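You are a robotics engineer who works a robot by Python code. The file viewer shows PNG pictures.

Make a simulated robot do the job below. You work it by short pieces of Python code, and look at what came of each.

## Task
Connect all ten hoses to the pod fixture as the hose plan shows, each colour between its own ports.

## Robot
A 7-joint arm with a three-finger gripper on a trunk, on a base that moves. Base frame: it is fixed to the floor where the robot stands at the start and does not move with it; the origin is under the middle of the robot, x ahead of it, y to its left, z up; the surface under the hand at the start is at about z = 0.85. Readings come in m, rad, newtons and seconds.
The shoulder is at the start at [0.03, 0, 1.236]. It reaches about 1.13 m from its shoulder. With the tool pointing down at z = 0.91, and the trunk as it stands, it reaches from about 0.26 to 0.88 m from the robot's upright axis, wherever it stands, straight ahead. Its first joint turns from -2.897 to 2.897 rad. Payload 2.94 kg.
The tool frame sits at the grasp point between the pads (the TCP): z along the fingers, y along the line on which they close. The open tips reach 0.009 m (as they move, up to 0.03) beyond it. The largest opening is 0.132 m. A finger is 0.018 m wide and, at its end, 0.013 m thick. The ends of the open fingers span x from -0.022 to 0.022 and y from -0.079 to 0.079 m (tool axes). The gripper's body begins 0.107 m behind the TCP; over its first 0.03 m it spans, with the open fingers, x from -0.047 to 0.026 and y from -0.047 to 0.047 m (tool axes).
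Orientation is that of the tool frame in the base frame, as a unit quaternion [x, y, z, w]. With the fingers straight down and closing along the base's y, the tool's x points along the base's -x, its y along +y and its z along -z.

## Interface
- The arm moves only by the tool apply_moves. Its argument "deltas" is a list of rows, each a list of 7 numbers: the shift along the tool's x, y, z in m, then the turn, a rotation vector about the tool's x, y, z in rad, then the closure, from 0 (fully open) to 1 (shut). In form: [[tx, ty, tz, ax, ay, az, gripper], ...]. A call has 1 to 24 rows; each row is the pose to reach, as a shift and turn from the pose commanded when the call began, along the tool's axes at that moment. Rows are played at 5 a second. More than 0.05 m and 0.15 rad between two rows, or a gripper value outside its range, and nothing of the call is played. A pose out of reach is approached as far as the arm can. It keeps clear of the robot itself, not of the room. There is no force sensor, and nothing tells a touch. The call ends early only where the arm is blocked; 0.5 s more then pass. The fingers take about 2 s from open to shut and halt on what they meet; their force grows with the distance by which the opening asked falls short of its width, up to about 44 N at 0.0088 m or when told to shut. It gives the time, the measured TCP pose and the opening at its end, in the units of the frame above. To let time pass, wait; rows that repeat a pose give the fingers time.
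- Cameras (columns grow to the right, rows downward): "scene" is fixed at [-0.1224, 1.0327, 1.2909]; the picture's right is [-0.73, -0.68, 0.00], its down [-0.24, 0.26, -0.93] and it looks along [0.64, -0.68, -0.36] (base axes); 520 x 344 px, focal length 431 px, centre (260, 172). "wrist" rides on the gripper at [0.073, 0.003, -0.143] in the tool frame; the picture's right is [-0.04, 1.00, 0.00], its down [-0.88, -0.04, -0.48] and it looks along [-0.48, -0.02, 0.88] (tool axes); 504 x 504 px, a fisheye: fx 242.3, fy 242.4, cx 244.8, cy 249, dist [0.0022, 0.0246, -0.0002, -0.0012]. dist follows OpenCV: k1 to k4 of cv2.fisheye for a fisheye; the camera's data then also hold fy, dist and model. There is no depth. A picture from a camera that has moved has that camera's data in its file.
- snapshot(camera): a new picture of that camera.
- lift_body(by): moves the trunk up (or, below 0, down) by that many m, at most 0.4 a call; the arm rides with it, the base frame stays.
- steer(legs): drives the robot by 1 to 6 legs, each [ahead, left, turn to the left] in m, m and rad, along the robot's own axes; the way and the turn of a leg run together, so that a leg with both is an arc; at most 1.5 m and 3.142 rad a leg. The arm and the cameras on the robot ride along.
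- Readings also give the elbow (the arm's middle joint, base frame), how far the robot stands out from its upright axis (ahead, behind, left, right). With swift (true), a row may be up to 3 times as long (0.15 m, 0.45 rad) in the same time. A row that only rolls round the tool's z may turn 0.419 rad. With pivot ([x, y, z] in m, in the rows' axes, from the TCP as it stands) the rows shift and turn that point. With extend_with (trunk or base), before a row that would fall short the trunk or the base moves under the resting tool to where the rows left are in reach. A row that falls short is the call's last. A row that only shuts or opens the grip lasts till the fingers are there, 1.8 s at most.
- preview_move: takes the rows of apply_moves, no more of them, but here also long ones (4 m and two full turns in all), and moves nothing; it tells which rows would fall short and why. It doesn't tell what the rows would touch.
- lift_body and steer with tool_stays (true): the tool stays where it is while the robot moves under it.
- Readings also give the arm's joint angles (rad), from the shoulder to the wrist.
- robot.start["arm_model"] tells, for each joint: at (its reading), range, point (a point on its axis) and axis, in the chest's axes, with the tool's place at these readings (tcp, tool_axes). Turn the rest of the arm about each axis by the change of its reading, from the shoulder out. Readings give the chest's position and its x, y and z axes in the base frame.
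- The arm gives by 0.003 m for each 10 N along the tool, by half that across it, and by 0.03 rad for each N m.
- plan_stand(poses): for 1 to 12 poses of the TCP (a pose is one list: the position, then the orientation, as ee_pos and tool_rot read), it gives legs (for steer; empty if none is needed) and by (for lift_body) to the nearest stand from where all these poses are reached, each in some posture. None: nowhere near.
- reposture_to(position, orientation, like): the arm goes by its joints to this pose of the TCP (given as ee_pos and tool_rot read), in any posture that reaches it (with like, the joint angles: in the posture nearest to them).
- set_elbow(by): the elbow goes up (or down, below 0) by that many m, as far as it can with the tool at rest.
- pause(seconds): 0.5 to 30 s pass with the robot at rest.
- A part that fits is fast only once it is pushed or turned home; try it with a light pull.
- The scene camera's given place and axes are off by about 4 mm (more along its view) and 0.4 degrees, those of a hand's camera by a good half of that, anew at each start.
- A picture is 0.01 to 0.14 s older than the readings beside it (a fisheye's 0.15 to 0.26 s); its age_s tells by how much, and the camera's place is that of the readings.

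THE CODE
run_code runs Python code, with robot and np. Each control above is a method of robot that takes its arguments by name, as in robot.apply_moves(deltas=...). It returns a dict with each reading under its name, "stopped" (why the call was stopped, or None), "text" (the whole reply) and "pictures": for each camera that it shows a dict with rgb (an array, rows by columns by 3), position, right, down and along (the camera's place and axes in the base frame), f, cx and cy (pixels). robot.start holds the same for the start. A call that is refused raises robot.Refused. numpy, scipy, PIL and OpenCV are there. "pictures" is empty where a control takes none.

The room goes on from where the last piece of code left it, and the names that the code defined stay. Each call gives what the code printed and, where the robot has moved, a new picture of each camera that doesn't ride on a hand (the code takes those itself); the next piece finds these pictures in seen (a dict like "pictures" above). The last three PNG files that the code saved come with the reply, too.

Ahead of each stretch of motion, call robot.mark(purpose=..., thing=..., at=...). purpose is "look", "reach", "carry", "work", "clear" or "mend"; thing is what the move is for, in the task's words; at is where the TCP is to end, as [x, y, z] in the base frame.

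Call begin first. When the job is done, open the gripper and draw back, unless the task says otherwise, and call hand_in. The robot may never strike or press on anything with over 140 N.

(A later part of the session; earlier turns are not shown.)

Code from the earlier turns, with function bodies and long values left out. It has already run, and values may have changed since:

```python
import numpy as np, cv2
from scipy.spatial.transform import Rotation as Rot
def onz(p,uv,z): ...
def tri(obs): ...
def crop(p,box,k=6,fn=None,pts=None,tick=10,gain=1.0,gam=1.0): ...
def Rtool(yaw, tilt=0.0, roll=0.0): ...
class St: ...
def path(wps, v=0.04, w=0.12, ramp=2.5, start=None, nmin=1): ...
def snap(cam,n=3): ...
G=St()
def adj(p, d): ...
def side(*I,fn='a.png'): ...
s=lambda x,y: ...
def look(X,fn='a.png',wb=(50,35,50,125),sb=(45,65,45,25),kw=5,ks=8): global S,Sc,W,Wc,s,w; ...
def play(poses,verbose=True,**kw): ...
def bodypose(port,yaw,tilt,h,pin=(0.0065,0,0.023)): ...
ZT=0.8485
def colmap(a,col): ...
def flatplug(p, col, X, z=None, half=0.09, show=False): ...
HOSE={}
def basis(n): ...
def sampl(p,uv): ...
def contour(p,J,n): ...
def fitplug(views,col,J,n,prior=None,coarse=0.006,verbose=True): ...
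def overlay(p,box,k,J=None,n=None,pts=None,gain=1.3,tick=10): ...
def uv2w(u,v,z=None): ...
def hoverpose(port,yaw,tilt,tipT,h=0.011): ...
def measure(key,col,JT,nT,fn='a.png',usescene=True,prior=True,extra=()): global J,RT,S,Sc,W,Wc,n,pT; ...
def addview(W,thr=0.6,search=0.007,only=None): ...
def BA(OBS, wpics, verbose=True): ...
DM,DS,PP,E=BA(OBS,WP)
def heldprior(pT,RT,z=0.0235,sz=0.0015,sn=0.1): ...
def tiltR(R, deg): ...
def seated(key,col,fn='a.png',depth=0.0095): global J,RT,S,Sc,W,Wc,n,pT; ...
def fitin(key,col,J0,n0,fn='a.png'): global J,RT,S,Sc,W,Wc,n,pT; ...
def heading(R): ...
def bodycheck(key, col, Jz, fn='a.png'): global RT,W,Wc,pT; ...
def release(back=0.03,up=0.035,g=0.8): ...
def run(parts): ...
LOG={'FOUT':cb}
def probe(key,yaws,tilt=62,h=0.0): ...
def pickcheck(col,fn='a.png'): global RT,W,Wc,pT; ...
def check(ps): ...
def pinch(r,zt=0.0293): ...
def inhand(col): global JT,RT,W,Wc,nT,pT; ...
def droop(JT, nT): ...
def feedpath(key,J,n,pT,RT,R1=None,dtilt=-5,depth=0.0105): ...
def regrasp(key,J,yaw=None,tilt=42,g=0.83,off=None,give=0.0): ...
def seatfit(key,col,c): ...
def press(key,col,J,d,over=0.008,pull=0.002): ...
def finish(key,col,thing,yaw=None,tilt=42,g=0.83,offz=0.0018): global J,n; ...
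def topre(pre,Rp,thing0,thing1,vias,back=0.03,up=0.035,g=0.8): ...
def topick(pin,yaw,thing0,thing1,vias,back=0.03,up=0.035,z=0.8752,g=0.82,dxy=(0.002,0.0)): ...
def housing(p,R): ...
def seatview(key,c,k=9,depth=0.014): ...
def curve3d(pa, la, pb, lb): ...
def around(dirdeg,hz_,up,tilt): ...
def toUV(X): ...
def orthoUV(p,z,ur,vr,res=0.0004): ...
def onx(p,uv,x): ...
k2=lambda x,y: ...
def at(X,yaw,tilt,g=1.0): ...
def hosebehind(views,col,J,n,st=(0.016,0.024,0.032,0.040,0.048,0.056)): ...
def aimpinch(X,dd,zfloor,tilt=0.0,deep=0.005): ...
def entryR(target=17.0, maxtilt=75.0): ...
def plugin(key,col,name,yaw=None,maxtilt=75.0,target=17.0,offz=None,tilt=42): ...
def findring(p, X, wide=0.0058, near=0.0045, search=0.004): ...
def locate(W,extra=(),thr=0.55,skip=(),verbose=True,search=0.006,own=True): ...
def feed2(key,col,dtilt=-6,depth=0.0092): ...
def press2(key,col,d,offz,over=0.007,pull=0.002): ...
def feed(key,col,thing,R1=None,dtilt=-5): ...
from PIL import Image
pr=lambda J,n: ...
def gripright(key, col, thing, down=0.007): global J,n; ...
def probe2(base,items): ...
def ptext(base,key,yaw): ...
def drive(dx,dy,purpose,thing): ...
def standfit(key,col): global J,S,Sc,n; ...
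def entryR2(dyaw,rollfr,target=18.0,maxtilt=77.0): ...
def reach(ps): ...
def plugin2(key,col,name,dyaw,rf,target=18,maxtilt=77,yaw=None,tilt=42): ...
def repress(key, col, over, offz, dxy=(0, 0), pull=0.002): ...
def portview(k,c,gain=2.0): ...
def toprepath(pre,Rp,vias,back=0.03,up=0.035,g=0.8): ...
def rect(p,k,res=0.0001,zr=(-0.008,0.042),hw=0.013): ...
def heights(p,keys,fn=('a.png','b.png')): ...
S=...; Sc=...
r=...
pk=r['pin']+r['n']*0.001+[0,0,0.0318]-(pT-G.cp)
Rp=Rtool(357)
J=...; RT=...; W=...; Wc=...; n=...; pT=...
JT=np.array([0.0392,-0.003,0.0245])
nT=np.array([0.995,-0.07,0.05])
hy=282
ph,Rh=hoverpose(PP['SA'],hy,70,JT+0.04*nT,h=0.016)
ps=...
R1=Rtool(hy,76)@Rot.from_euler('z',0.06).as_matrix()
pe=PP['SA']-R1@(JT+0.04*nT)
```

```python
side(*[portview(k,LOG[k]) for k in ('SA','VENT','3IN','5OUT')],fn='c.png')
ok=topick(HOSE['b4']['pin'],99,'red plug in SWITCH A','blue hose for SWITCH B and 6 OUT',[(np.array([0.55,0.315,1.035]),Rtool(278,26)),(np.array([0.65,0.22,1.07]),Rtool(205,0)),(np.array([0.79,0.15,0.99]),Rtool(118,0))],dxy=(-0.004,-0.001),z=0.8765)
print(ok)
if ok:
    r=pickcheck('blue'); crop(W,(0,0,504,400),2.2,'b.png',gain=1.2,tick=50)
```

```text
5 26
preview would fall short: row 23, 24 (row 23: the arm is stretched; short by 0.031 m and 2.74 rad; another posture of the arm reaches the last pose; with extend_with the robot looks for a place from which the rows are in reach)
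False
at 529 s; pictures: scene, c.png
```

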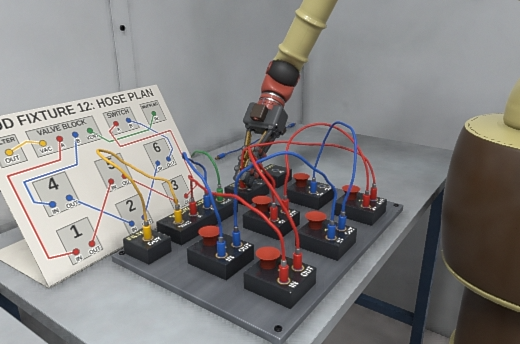

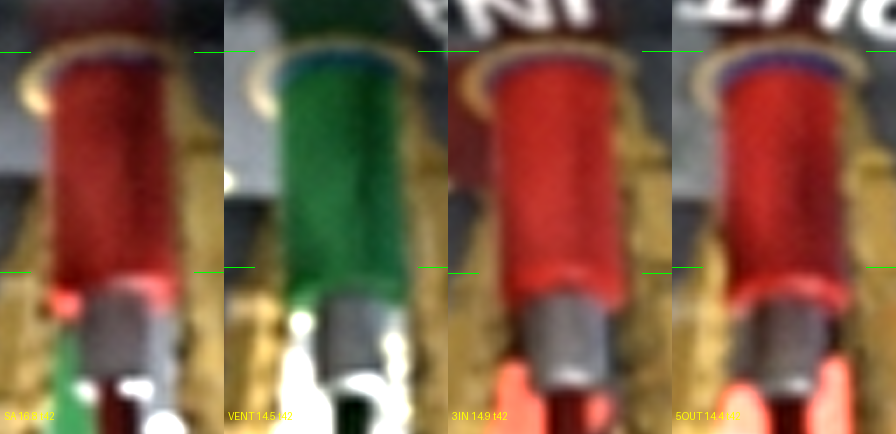

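```python
def rows_of(poses):
    out=[]; last=np.zeros(3)
    for p,R,g in poses:
        rv=Rot.from_matrix(G.cR.T@R).as_rotvec(); a=np.linalg.norm(rv)
        if a>1e-6:
            alt=rv*(1-2*np.pi/a)
            if np.linalg.norm(alt-last)<np.linalg.norm(rv-last): rv=alt
        last=rv; out.append(list(G.cR.T@(np.asarray(p)-G.cp))+list(rv)+[float(np.clip(g,0,1))])
    return out
ok=topick(HOSE['b4']['pin'],101,'red plug in SWITCH A','blue hose for SWITCH B and 6 OUT',[(np.array([0.55,0.315,1.035]),Rtool(276,26)),(np.array([0.65,0.22,1.07]),Rtool(205,0)),(np.array([0.79,0.15,0.99]),Rtool(118,0))],dxy=(-0.004,-0.001),z=0.8765)
print(ok)
if ok:
    r=pickcheck('blue'); crop(W,(0,0,504,400),2.2,'b.png',gain=1.2,tick=50)
```

```text
5 26
t=531.5 p=[0.5527 0.3177 1.0382] err(mm)=[2.1 1.6 1.7] rot(deg)=[-0.3  -0.17 -0.29] w=0.0311 q=[-0.36  0.4   0.38  1.68  0.72  0.69 -1.88]
t=538.1 p=[0.8276 0.1426 0.8798] err(mm)=[-0.7  1.2  1.8] rot(deg)=[-0.34  0.13 -0.13] w=0.0233 q=[-0.18  1.2   0.1   0.84 -0.    1.    1.56]
True
pin in hand [ 2.   0.8 30.1] body [54.9  2.9 22.9] yaw 97.3 true-cmd [ 1.3 -0.   2.1]
at 538 s; pictures: scene, a.png, b.png
```

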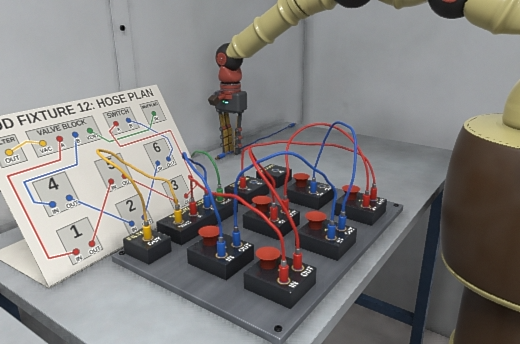

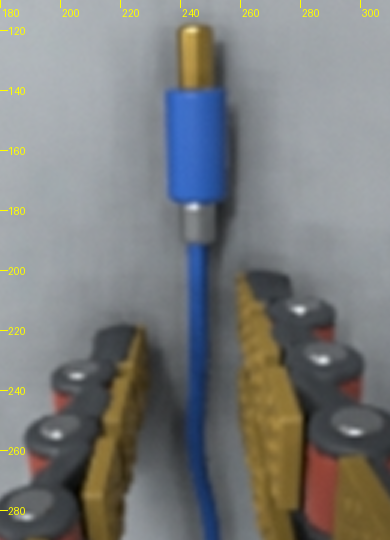

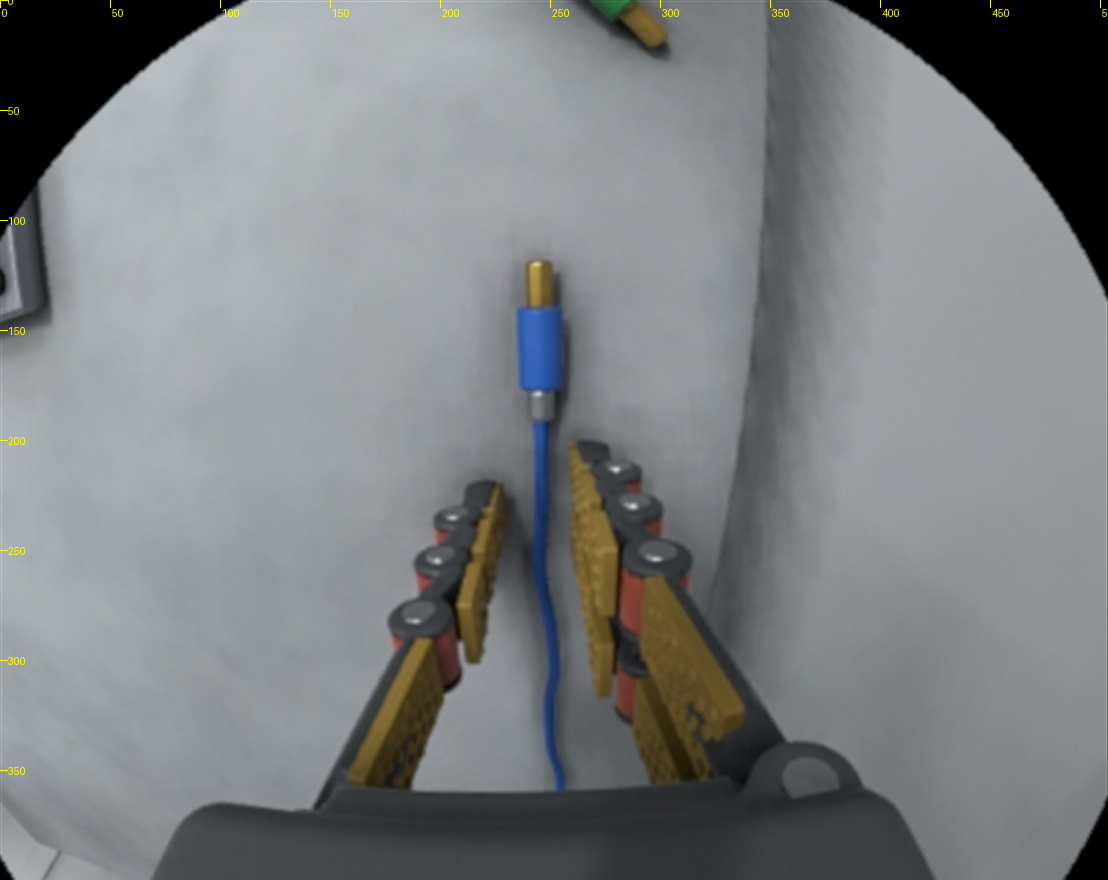

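```python
print('green tip',onz(Wc,np.array([300,19.]),ZT+0.005).round(3),onz(Wc,np.array([283,5.]),ZT+0.007).round(3),'wall',onz(Wc,np.array([[348.5,5.],[346,100],[338,190]]),ZT).round(3))
print(pinch(r)); inhand('blue'); JT,nT=droop(JT,nT); nT=np.array([0.995,-0.06,-0.02])
hy=266
ph,Rh=hoverpose(PP['SB']+[0.003,0.003,0],hy,72,JT+0.04*nT,h=0.013)
ps=path([(np.array([0.805,0.15,0.965]),Rtool(108,4),1.0),(np.array([0.735,0.18,1.07]),Rtool(150,12),1.0),(np.array([0.665,0.235,1.11]),Rtool(200,22),1.0),(np.array([0.59,0.295,1.08]),Rtool(245,45),1.0),(np.array([0.545,0.338,1.025]),Rtool(264,67),1.0),(ph,Rh,1.0)],v=0.035,w=0.135,ramp=2.5)
R1=Rtool(hy,78)@Rot.from_euler('z',0.06).as_matrix(); pe=PP['SB']-R1@(JT+0.04*nT)
print(len(ps))
if G.w>0.002 and check(ps+[(pe,R1,1.0)]):
    robot.mark(purpose='carry',thing='blue hose to SWITCH B',at=[float(x) for x in ph]); play(ps)
    measure('SB','blue',JT,nT); crop(S,(150,80,410,250),5,'b.png',tick=20)
```

```text
green tip [0.842 0.301 0.854] [0.829 0.308 0.856] wall [[0.876 0.327 0.848]
 [0.885 0.252 0.848]
 [0.895 0.183 0.848]]
t=539.4 p=[0.8301 0.1433 0.8779] err(mm)=[ 1.4 -0.1  0.7] rot(deg)=[-0.25  0.06 -0.13] w=0.0033 q=[-0.18  1.21  0.1   0.84 -0.    1.    1.56]
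True
in hand [41.1 -1.6 23.5] [ 0.999 -0.026  0.025]
29
t=546.5 p=[0.5368 0.3552 0.9944] err(mm)=[-0.   1.2  1.2] rot(deg)=[-0.02  0.21 -0.16] w=0.0034 q=[-0.2   0.21  1.31  1.15  1.67  1.17 -2.65]
locate ['SB'] shift [ 0.9 -0.3 -0.5] rms 0.04
fit edges [46, 31] rms 0.40
JT [40.5 -2.1 18.8] nT [ 0.974 -0.09  -0.207] tip-port [ 3.8 -7.1 19.9] lean 30.5 true-cmd [2.6 0.7 2.4]
at 547 s; pictures: scene, a.png, b.png
```

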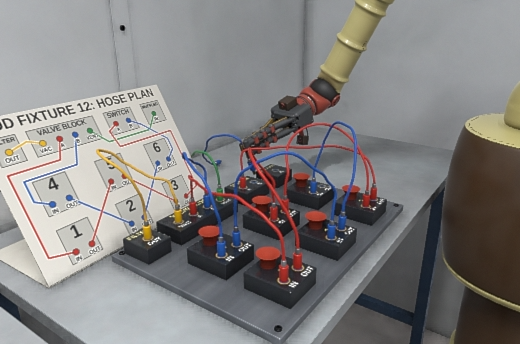

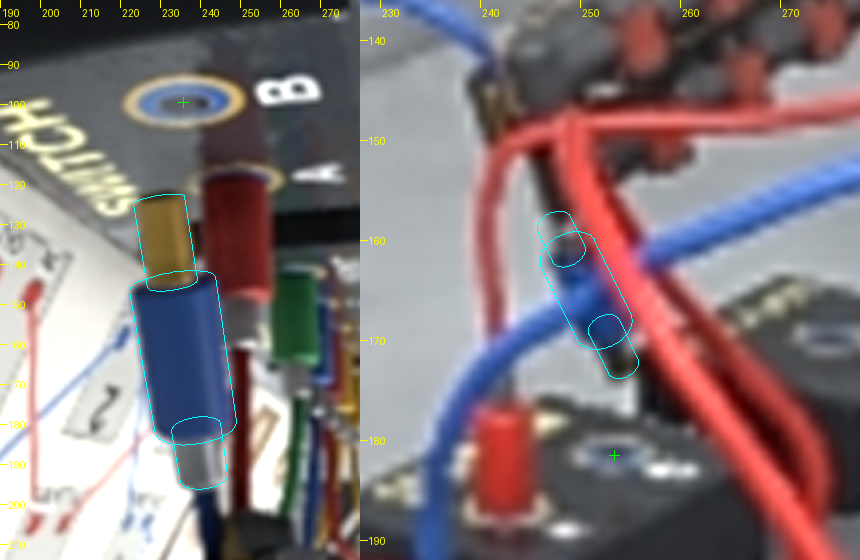

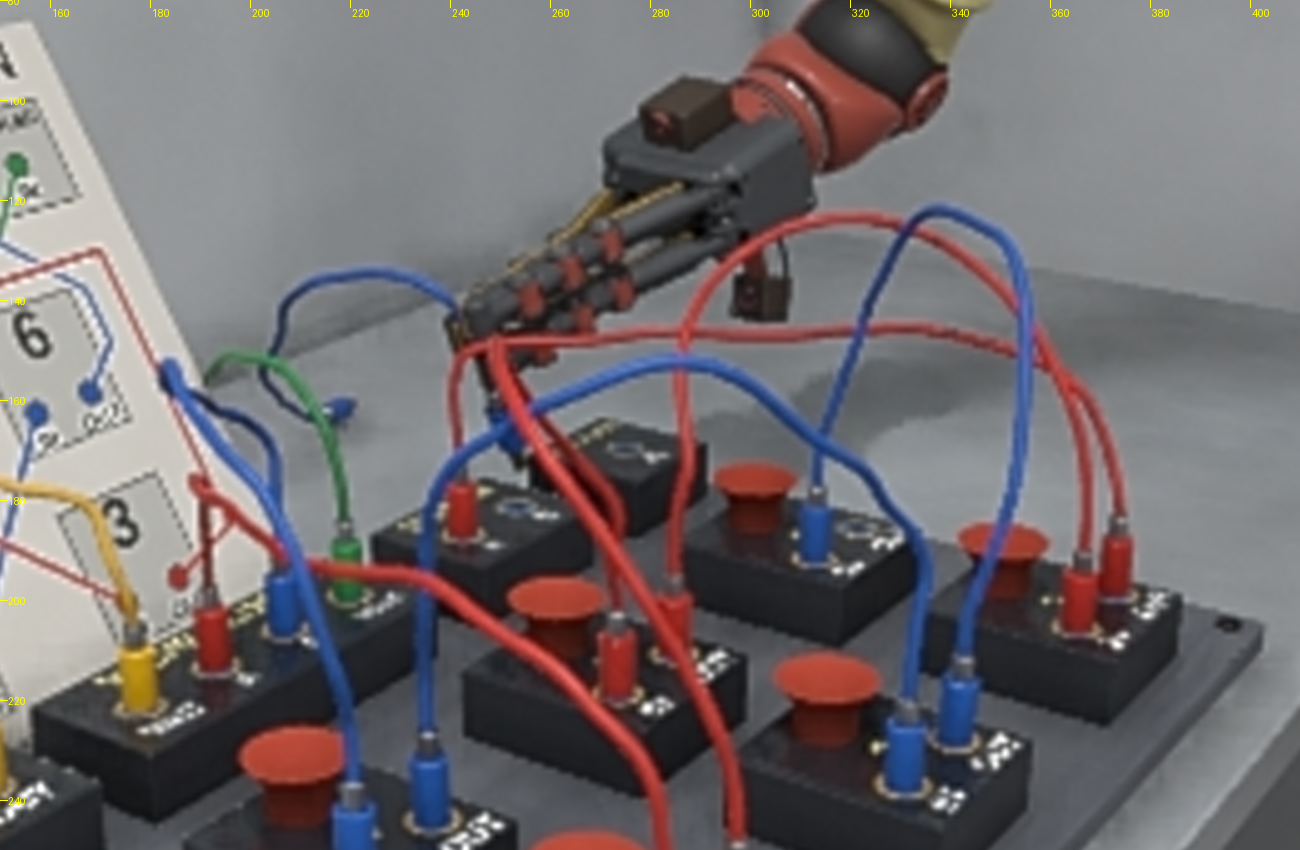

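```python
R1,t,l=entryR2(0,0.8,19,83); print(t,l)
JT=RT.T@(J-pT); nT=RT.T@n; off=pT-G.cp
p1=PP['SB']+[0.001,0.001,0.009]-R1@(JT+0.04*nT)-off; print(p1,housing(p1+[0,0,-0.016],R1))
ps=path([(p1,R1,1.0)],v=0.01,w=0.07,ramp=1.2)
if check(ps):
    play(ps); measure('SB','blue',JT,nT)
```

```text
83.00000000000001 19.09636835321226
[0.5374735  0.34518967 0.9822818 ] (array([0.51760174, 0.18471008, 0.90743619]), np.float64(0.890805229516447))
t=548.0 p=[0.5385 0.3464 0.9844] err(mm)=[0.4 0.1 0.6] rot(deg)=[-0.03  0.15 -0.25] w=0.0034 q=[-0.16  0.35  1.33  1.06  1.74  1.37 -2.68]
locate ['MIN'] shift [ 1.4 -1.3 -1.1] rms 0.03
fit edges [46, 37] rms 0.31
JT [41.  -2.4 17.5] nT [ 0.978 -0.08  -0.194] tip-port [ 1.2 -3.1  7.8] lean 18.5 true-cmd [ 3.1 -2.2  1.7]
at 548 s; pictures: scene, a.png
```

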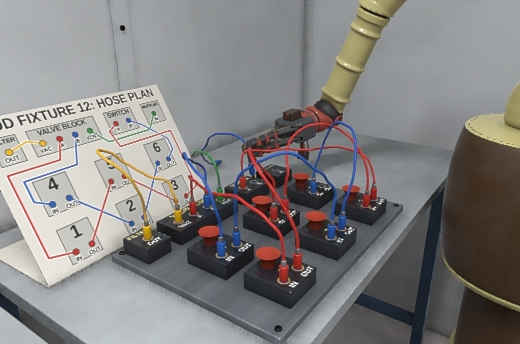

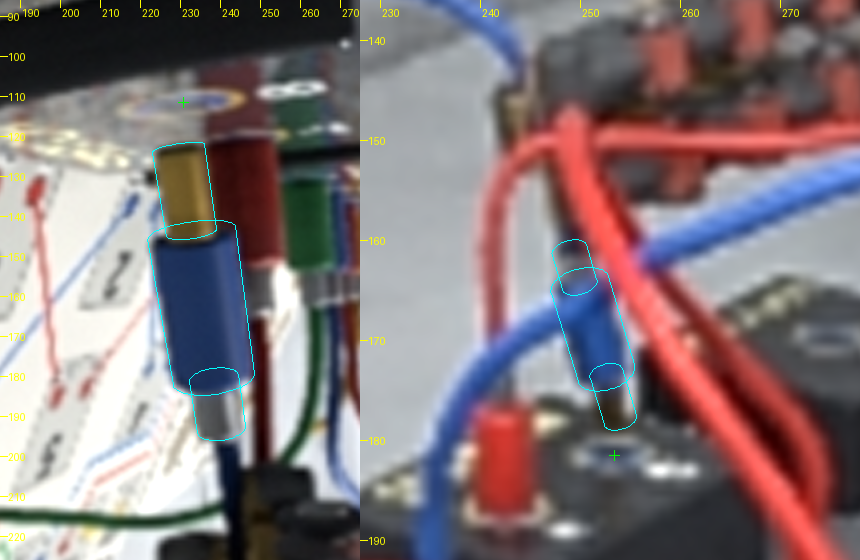

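```python
G.dt=-9; oz=pT[2]-G.cp[2]
ok=feed('SB','blue','blue into SWITCH B',R1=G.cR,dtilt=-9); print(ok)
if ok:
    Image.open('a.png').save('b.png'); finish('SB','blue','blue plug in SWITCH B',yaw=268,offz=0.0028)
```

```text
t=549.6 p=[0.5379 0.3479 0.975 ] err(mm)=[ 1.  -0.7  1.8] rot(deg)=[-0.33  0.08 -0.09] w=0.0034 q=[-0.17  0.36  1.33  1.05  1.74  1.35 -2.68]
locate [] shift [0. 0. 0.] rms 0.00
fit edges [36, 29] rms 0.36
JT [40.5 -2.8 19.3] tip-port [-1.3  0.1  0.9] lean 21.7 true-cmd [ 0.9 -0.2  4.5]
not caught
False
at 550 s; pictures: scene, b.png
```

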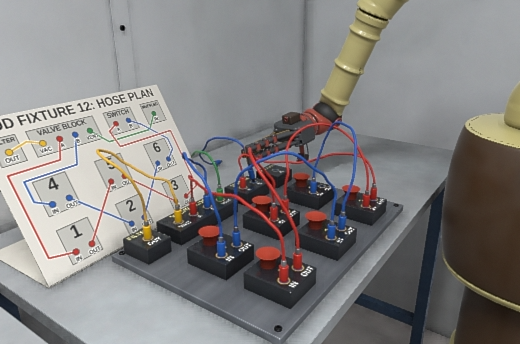

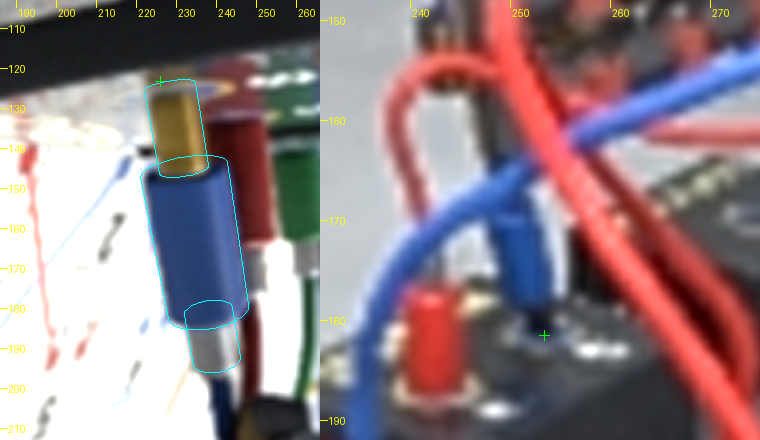

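```python
crop(W,(205,112,260,152),20,'a.png',gain=0.95,tick=5)
```

```text
at 550 s; pictures: a.png
```

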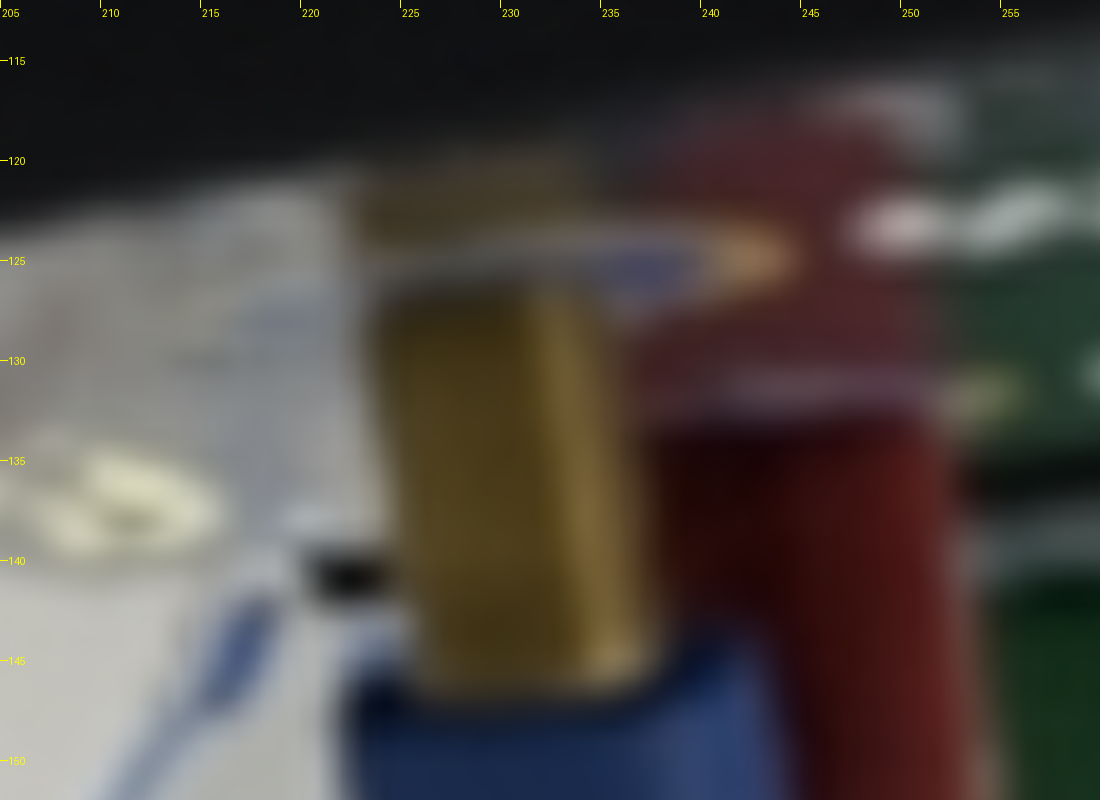

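```python
Wc,pT,RT=locate(W,extra=[('SB',np.array([229.1,126.5]))]); port=PP['SB']
hp=heldprior(pT,RT,z=0.0175,sz=0.002,sn=0.5); pr=lambda J,n: np.r_[hp(J,n),(J+n*(port[2]-J[2])/n[2]-port)[:2]/0.0005]
J,n=fitplug([Wc,Sc],'blue',pT+RT@[0.041,-0.0024,0.0175],RT@[0.978,-0.08,-0.194],pr,coarse=0,smax=0.034)
print('JT',(RT.T@(J-pT)*1000).round(1),'tip-port',((J+0.04*n-port)*1000).round(1),'lean %.1f'%np.degrees(np.arccos(-n[2])),((pT-G.cp)*1000).round(1))
if (J+0.04*n-port)[2]<-0.001:
    ok=feed2('SB','blue',dtilt=-9); print(ok,n)
```

```text
locate ['SB'] shift [ 1.4 -0.4 -2. ] rms 0.08
fit edges [36, 29] rms 0.36
JT [40.5 -2.7 17.7] tip-port [ 0.1 -0.5 -1.5] lean 19.7 [ 2.4 -0.6  2.4]
t=551.2 p=[0.5373 0.3399 0.9729] err(mm)=[-0.2 -0.3  2.6] rot(deg)=[0.07 0.05 0.06] w=0.0030 q=[-0.17  0.28  1.31  1.12  1.65  1.21 -2.62]
locate ['MIN'] shift [ 0.8 -1.2 -1.3] rms 0.04
fit edges [31, 28] rms 0.29
JT [38.8 -2.  23.2] tip-port [ 0.1 -0.4 -7.3] lean 5.3 true-cmd [ 2.7 -1.   2.9]
True [ 0.0034351  -0.0917122  -0.99577963]
at 551 s; pictures: scene, a.png
```

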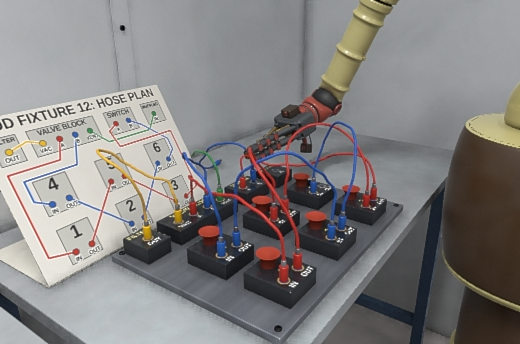

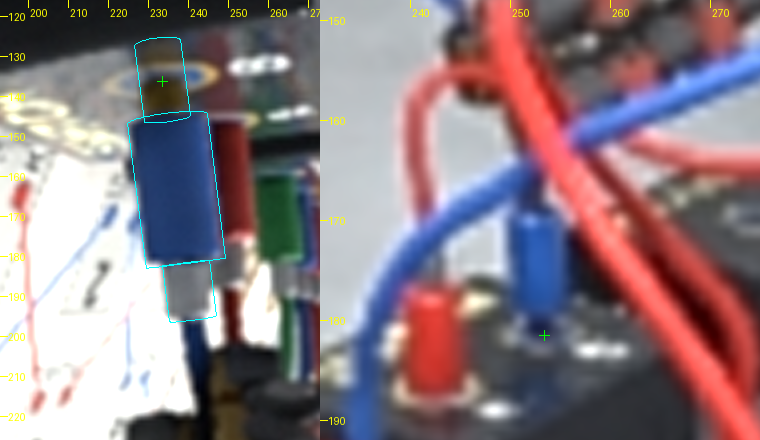

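```python
S=snap('scene',8); Sc=adj(S,DS); crop(S,(215,115,345,205),9,'a.png',gain=1.2); crop(W,(120,80,504,400),3,'b.png',tick=20)
```

```text
at 551 s; pictures: a.png, b.png
```

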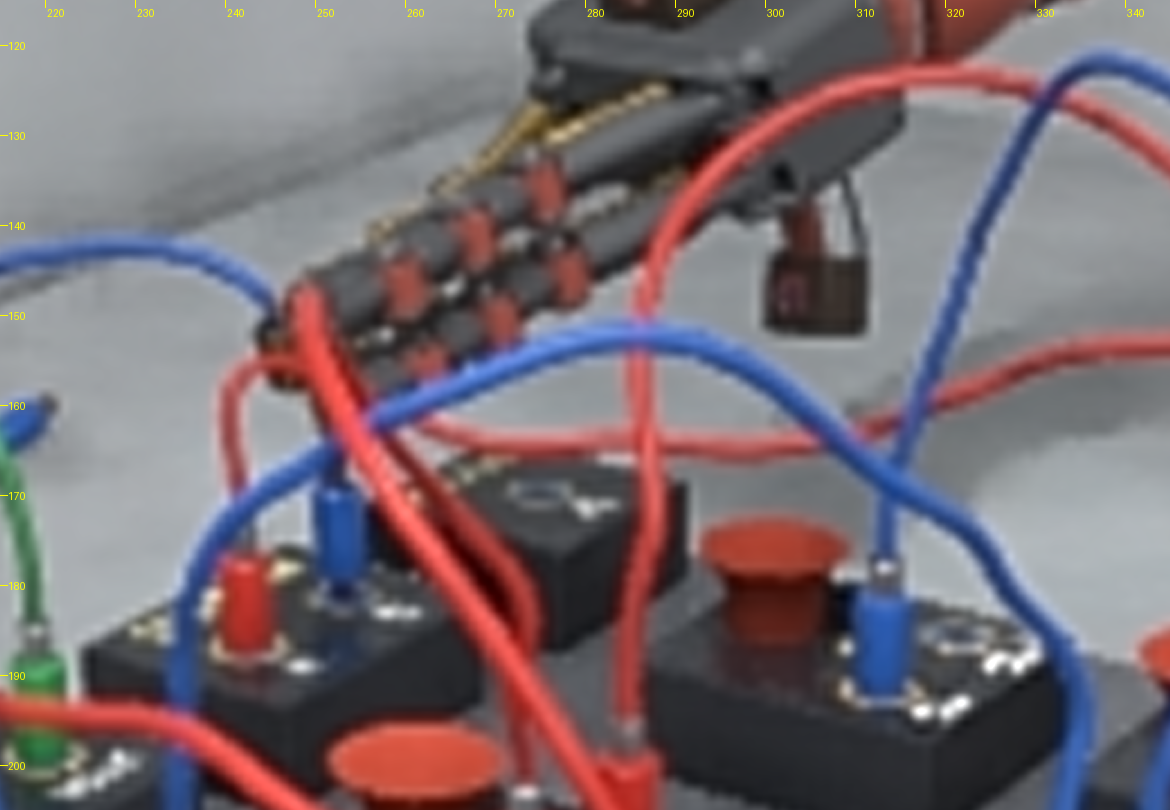

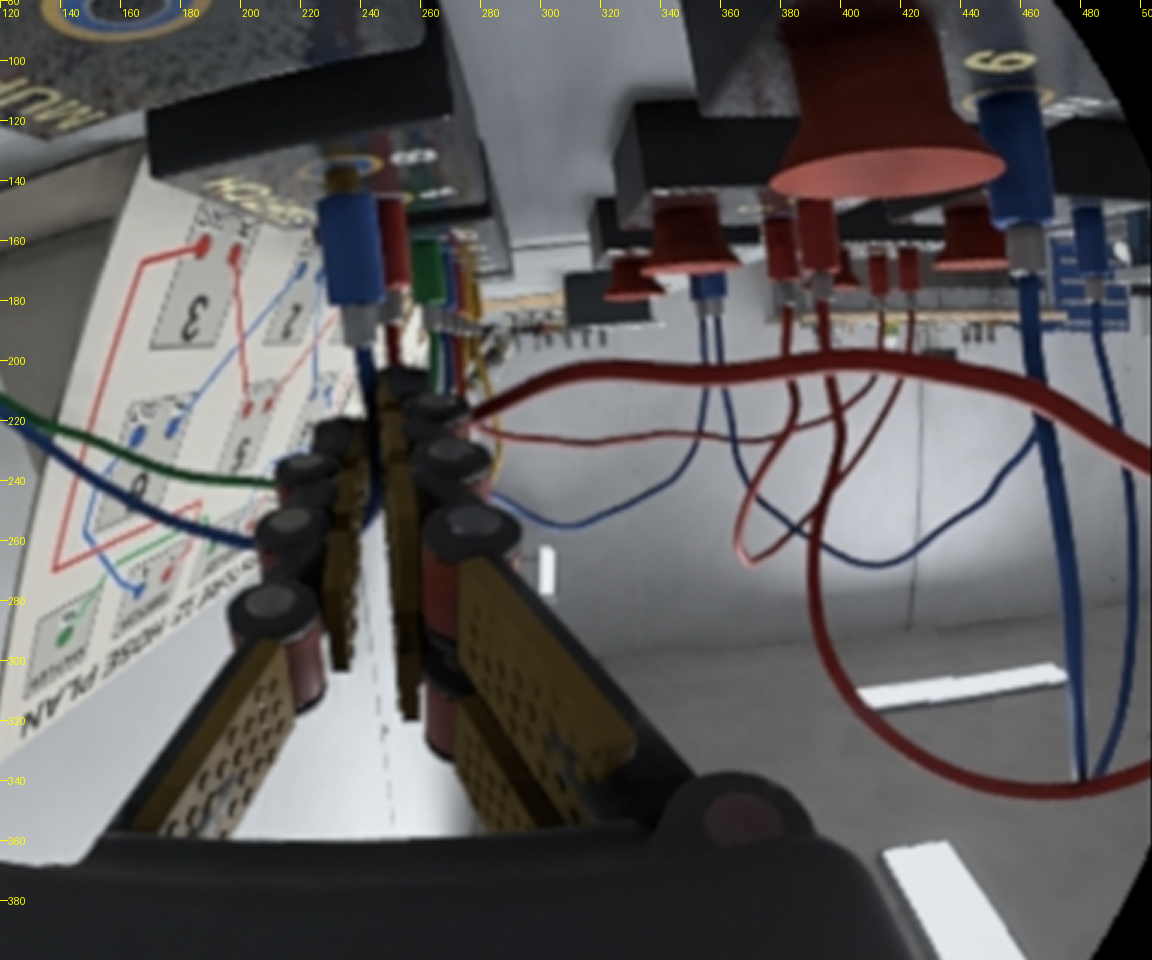

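```python
finish('SB','blue','blue plug in SWITCH B',yaw=280,offz=0.0028)
```

```text
t=554.4 p=[0.5399 0.3376 0.9403] err(mm)=[ 0.9 -0.6  0.4] rot(deg)=[-0.37  0.24 -0.08] w=0.0226 q=[-0.29  0.28  1.1   1.15  1.07  0.86 -2.29]
locate ['SB', 'MIN', '6OUT'] shift [ 1.3 -1.   1.5] rms 0.12
fit edges [30] rms 0.31
depth 6.5 JT [ 0.5 -0.5 17. ] true-cmd [ 3.1 -1.6  3.3]
t=557.1 p=[0.5398 0.3382 0.9343] err(mm)=[ 1.1  0.5 10.9] rot(deg)=[0.76 0.33 0.18] w=0.0136 q=[-0.28  0.31  1.11  1.12  1.09  0.87 -2.31]
t=557.8 p=[0.5399 0.3386 0.9345] err(mm)=[ 1.2  0.9 -0.2] rot(deg)=[ 0.14  0.29 -0.08] w=0.0136 q=[-0.29  0.29  1.11  1.13  1.08  0.86 -2.3 ]
travel 7.7, give on push 9.2, rise on pull 0.03, give on pull -2.0, depth 16.3
at 558 s; pictures: scene, a.png
```

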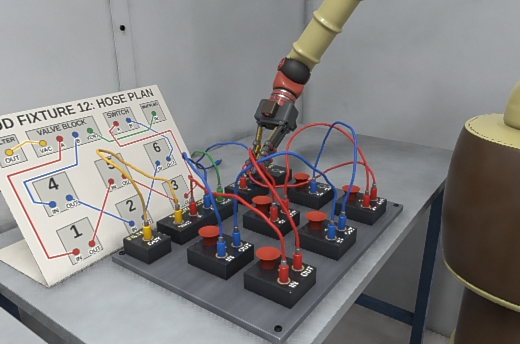

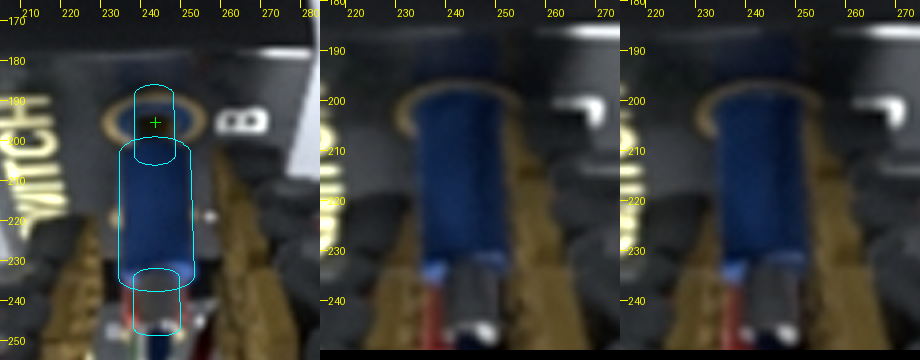

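```python
S=snap('scene',10); Sc=adj(S,DS); W=snap('wrist',2); Wc,pT,RT=locate(W,skip=('SB',))
side(crop(S,(180,125,270,195),9,gain=1.2),portview('SB',LOG['SB'])); crop(W,(0,0,504,400),2.2,'b.png',tick=50,gain=1.3)
```

```text
locate ['SB', 'MIN', '6OUT'] shift [-0.2 -1.2  0.5] rms 0.23
at 558 s; pictures: a.png, b.png
```

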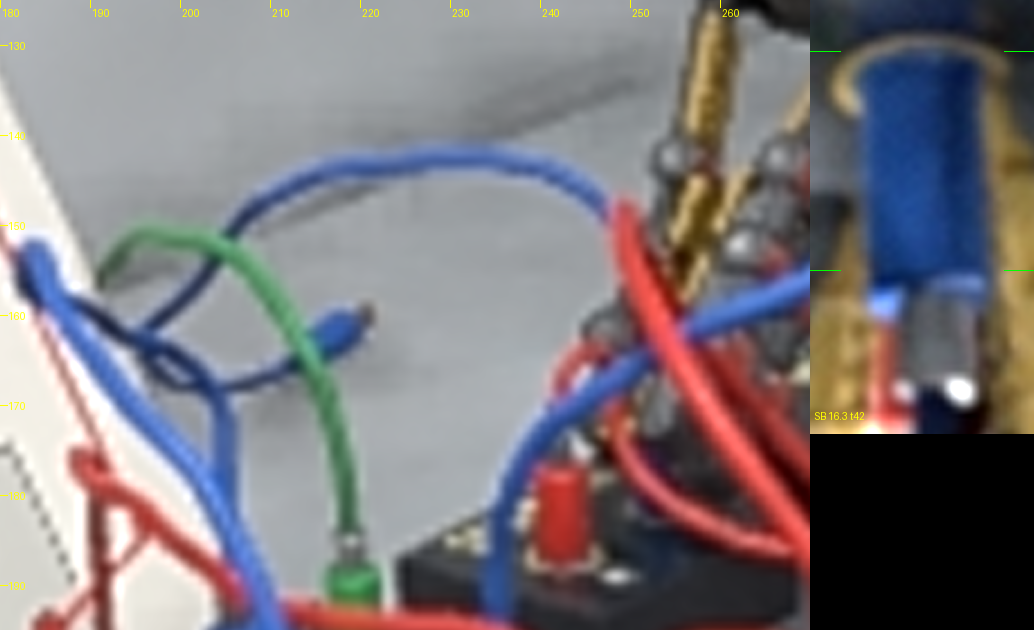

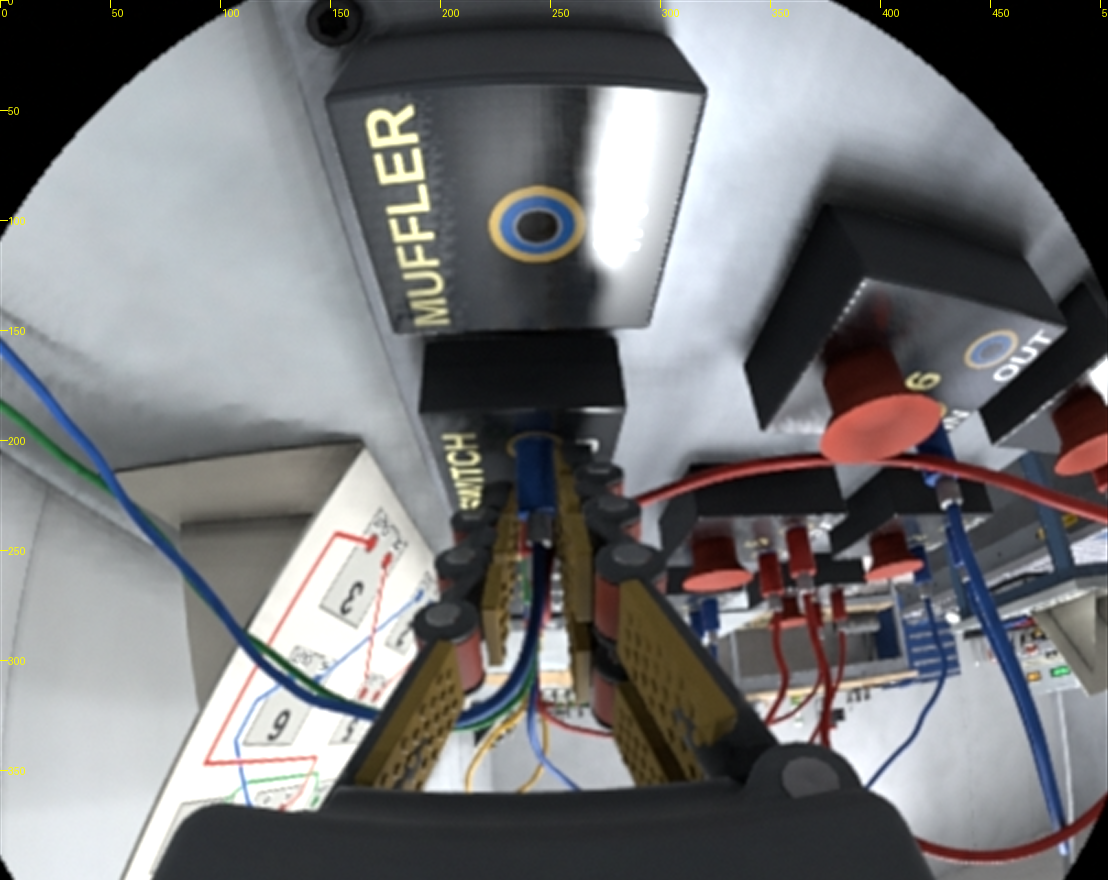

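```python
for uv,z in (((220.5,160),0.007),((217.5,161.7),0.007),((213,165.3),0.005),((208,167.5),0.005),((203,168),0.007),((198,166.5),0.015)): print(uv,onz(Sc,np.array(uv,float),ZT+z).round(3))
C=onz(Sc,np.array([217.5,161.7]),ZT+0.007); B=onz(Sc,np.array([208,167.5]),ZT+0.005); d=(C-B)*[1,1,0]; d/=np.linalg.norm(d); hy=np.degrees(np.arctan2(d[1],d[0]))%360
pre=C-0.053*d; pre[2]=ZT+0.085; print(pre,hy)
ok=topre(pre,Rtool(hy),'blue plug in SWITCH B','free end of the blue hose from SWITCH B',[(np.array([0.555,0.275,1.035]),Rtool(280,26)),(np.array([0.67,0.245,1.07]),Rtool((280+hy)/2,4)),(pre+[-0.012,-0.008,0.05],Rtool(hy))])
print(ok)
if ok:
    W=snap('wrist',2); S=snap('scene',6); Sc=adj(S,DS); Wc,pT,RT=locate(W)
    r=flatplug(Wc,'blue',C[:2]); print(r,((pT-G.cp)*1000).round(1))
    crop(W,(60,40,420,370),2.8,'a.png',gain=1.2,tick=20); crop(S,(170,90,400,240),6,'b.png',tick=20)
```

```text
(220.5, 160) [0.796 0.222 0.856]
(217.5, 161.7) [0.791 0.238 0.856]
(213, 165.3) [0.782 0.264 0.853]
(208, 167.5) [0.779 0.286 0.854]
(203, 168) [0.782 0.301 0.855]
(198, 166.5) [0.785 0.317 0.864]
[0.77785631 0.28915304 0.9335    ] 284.48359677309804
t=560.0 p=[0.5568 0.2753 1.0387] err(mm)=[ 1.2 -0.8  2.2] rot(deg)=[ 0.02 -0.23  0.02] w=0.0267 q=[-0.28  0.11  0.94  1.29  0.62  0.85 -1.89]
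t=562.4 p=[0.7793 0.2907 0.9358] err(mm)=[0.8 0.4 0.8] rot(deg)=[-0.32 -0.04  0.15] w=0.0267 q=[-0.37  0.96  0.47  0.61 -0.    1.1  -1.45]
True
locate ['MIN'] shift [-1.5  0.3  2.1] rms 0.16
{'C': array([0.78369212, 0.24898967, 0.8555    ]), 'n': array([ 0.33832459, -0.94102947, -0.        ]), 'yaw': -70.22516805457258, 'pin': array([0.76531889, 0.29870531, 0.8485    ]), 'hyaw': -67.13720485906553, 'sc': 0.6802611351013184} [1.9 0.1 4.6]
at 562 s; pictures: scene, a.png, b.png
```

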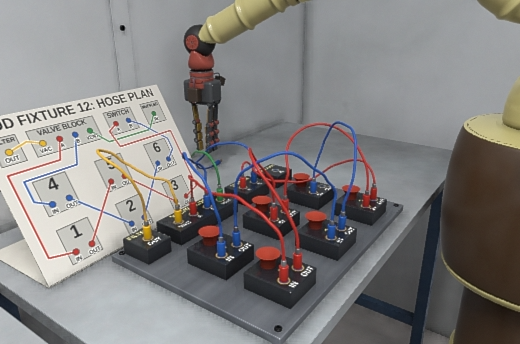

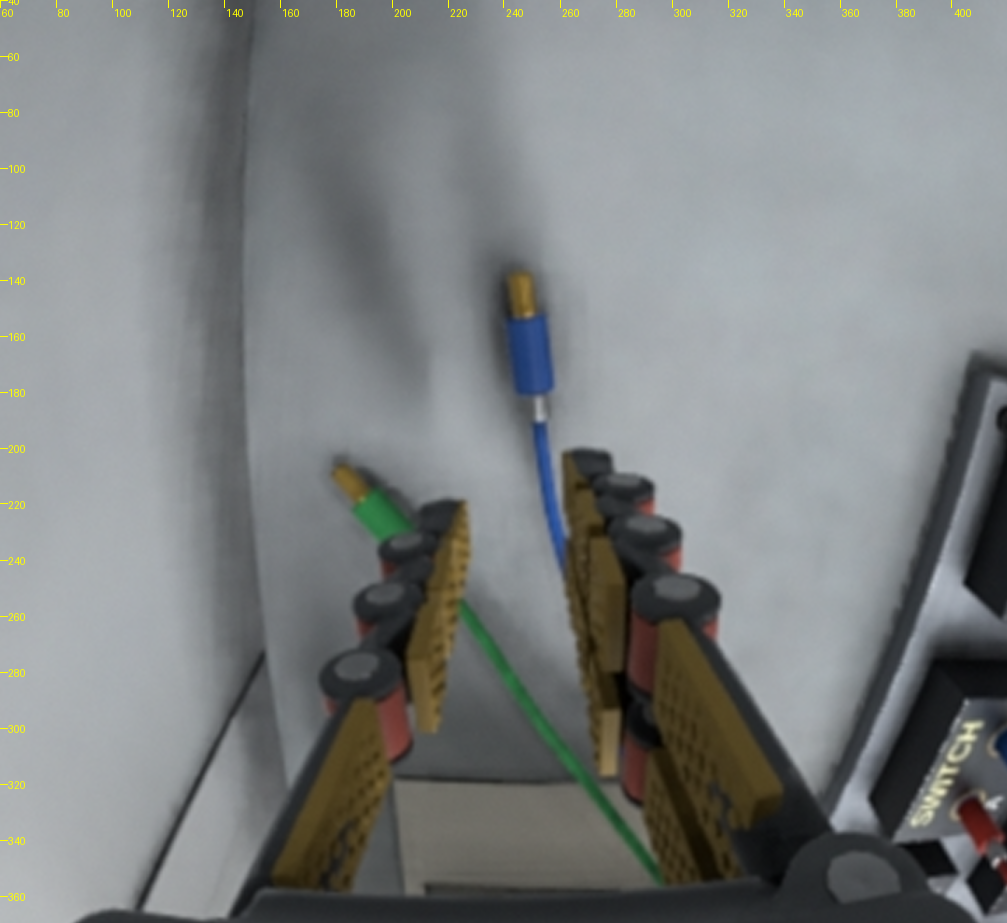

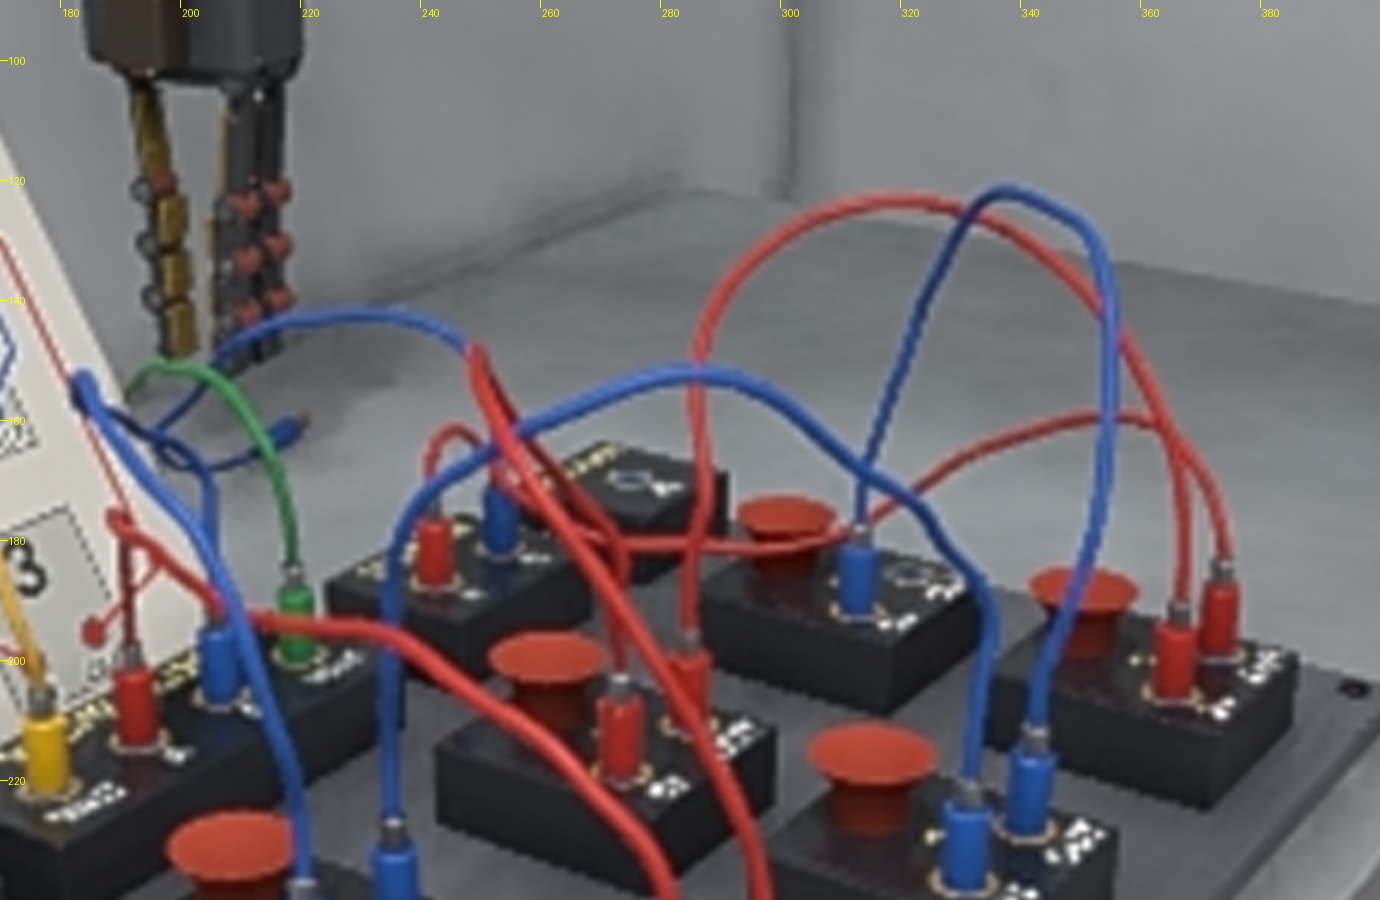

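```python
Wc=adj(W,DM); pT=G.cp+np.array([0.002,0.0,0.003])
Wc,pT,RT=locate(W,verbose=False)
for uv,X in curve3d(Wc,[(252.7,190),(253.7,200),(255,212),(257,224),(259.5,235),(261.5,243)],Sc,[(215,164),(211,166.3),(207,167.7),(203,168),(199.5,167),(197,164.5),(196,162),(199,159),(204,153)]): print(uv,X.round(4))
print(tri([(Wc,(249,166)),(Sc,(217.5,161.8))]))
rg=flatplug(Wc,'green',(0.82,0.312)); print(rg); HOSE['g2']=rg
print(onz(Wc,np.array([[225,255.],[245,288],[270,320],[295,353]]),ZT+0.01).round(3))
```

```text
(252.7, 190) [0.7758 0.2697 0.8568]
(253.7, 200) [0.7726 0.2792 0.8571]
(255, 212) [0.7688 0.2905 0.8588]
(257, 224) [0.7643 0.3017 0.861 ]
(259.5, 235) [0.7597 0.3113 0.8646]
(261.5, 243) [0.756  0.3183 0.8672]
(array([0.78351859, 0.24626672, 0.85934227]), [array([ 1.21, -0.85]), array([-0.47, -0.02])])
{'C': array([0.822914  , 0.31831893, 0.8555    ]), 'n': array([ 0.79032306, -0.61269035, -0.        ]), 'yaw': -37.78428794264944, 'pin': array([0.78297378, 0.35330288, 0.8485    ]), 'hyaw': -59.866768809654836, 'sc': 0.3893291652202606}
[[0.789 0.345 0.858]
 [0.759 0.383 0.858]
 [0.716 0.428 0.858]
 [0.658 0.492 0.858]]
at 562 s; pictures: none, as the robot has not moved
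```

```python
X=np.array([0.7660,0.2975,0.8598]); a_=np.radians(291); dd=np.array([np.cos(a_),np.sin(a_),-0.15])
p,R=aimpinch(X,dd,ZT,tilt=5,deep=0.0065); pk=p-np.array([0.002,0.0,0.003]); print(p)
ps=path([(pk+[0,0,0.025],R,0.83),(pk,R,0.86)],v=0.025,w=0.1,ramp=1.3)+[(pk,R,1.0)]
if check(ps):
    robot.mark(purpose='reach',thing='free end of the blue hose from SWITCH B',at=[float(x) for x in pk]); play(ps)
    W=snap('wrist',2); Wc,pT,RT=locate(W,verbose=False)
    J,n=fitplug([Wc],'blue',pT+RT@[0.04,0,0.0225],RT@[1,0,0],lambda J,n:np.array([(J[2]-ZT-0.008)/0.001,(n[2]+0.05)/0.05])); JT=RT.T@(J-pT); nT=RT.T@n; print(JT*1000,nT,(pT-G.cp)*1000)
    side(overlay(Wc,(180,110,310,290),4,J,n,tick=20))
```

```text
[0.76668714 0.29570993 0.88171628]
t=564.7 p=[0.765  0.2983 0.881 ] err(mm)=[-0.3  1.5  0.8] rot(deg)=[-0.35  0.25 -0.18] w=0.0032 q=[-0.35  1.    0.5   0.61  0.1   1.02 -1.63]
fit edges [48] rms 0.28
[39.56356536 -1.13895895 21.66685647] [ 0.99847215 -0.01252261  0.05381965] [1.51036786 0.13882538 1.65472806]
at 565 s; pictures: scene, a.png
```

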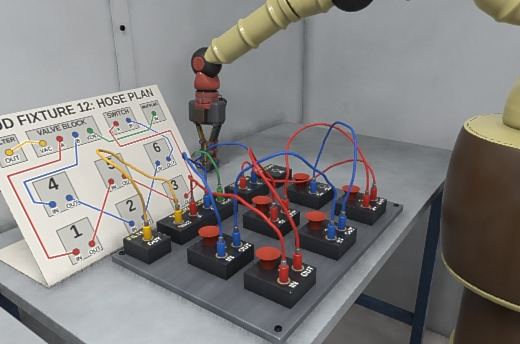

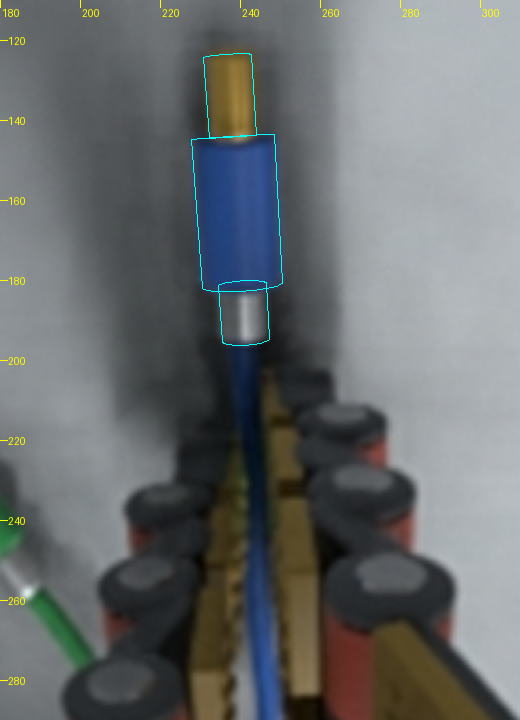

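```python
JT=np.array([0.0396,-0.003,0.022]); nT=np.array([0.995,-0.08,0.0])
hy=262
ph,Rh=hoverpose(PP['6OUT']+[-0.002,-0.002,0],hy,71,JT+0.04*nT,h=0.013)
ps=path([(np.array([0.748,0.278,0.96]),Rtool(289,13),1.0),(np.array([0.62,0.195,1.06]),Rtool(281,34),1.0),(np.array([0.47,0.195,1.06]),Rtool(269,57),1.0),(np.array([0.402,0.243,1.02]),Rtool(hy,69),1.0),(ph,Rh,1.0)],v=0.035,w=0.13,ramp=2.5)
R1=Rtool(hy,78)@Rot.from_euler('z',0.06).as_matrix(); pe=PP['6OUT']-R1@(JT+0.04*nT)
print(len(ps))
if check(ps+[(pe,R1,1.0)]):
    robot.mark(purpose='carry',thing='blue hose to 6 OUT',at=[float(x) for x in ph]); play(ps)
    measure('6OUT','blue',JT,nT); crop(S,(170,70,430,240),5,'b.png',tick=20)
```

```text
19
t=569.2 p=[0.3984 0.2633 0.992 ] err(mm)=[2.5 1.1 0.5] rot(deg)=[ 0.02  0.1  -0.1 ] w=0.0032 q=[-0.03 -0.1   1.43  1.6   1.67  1.21 -2.92]
locate ['MIN', '6OUT'] shift [-0.8 -0.3 -0.4] rms 0.11
fit edges [43, 24] rms 0.38
JT [41.1 -5.  26. ] nT [ 0.98  -0.129 -0.15 ] tip-port [ 3.7 -5.6 13.8] lean 28.9 true-cmd [ 2.9 -1.   1.5]
at 569 s; pictures: scene, a.png, b.png
```

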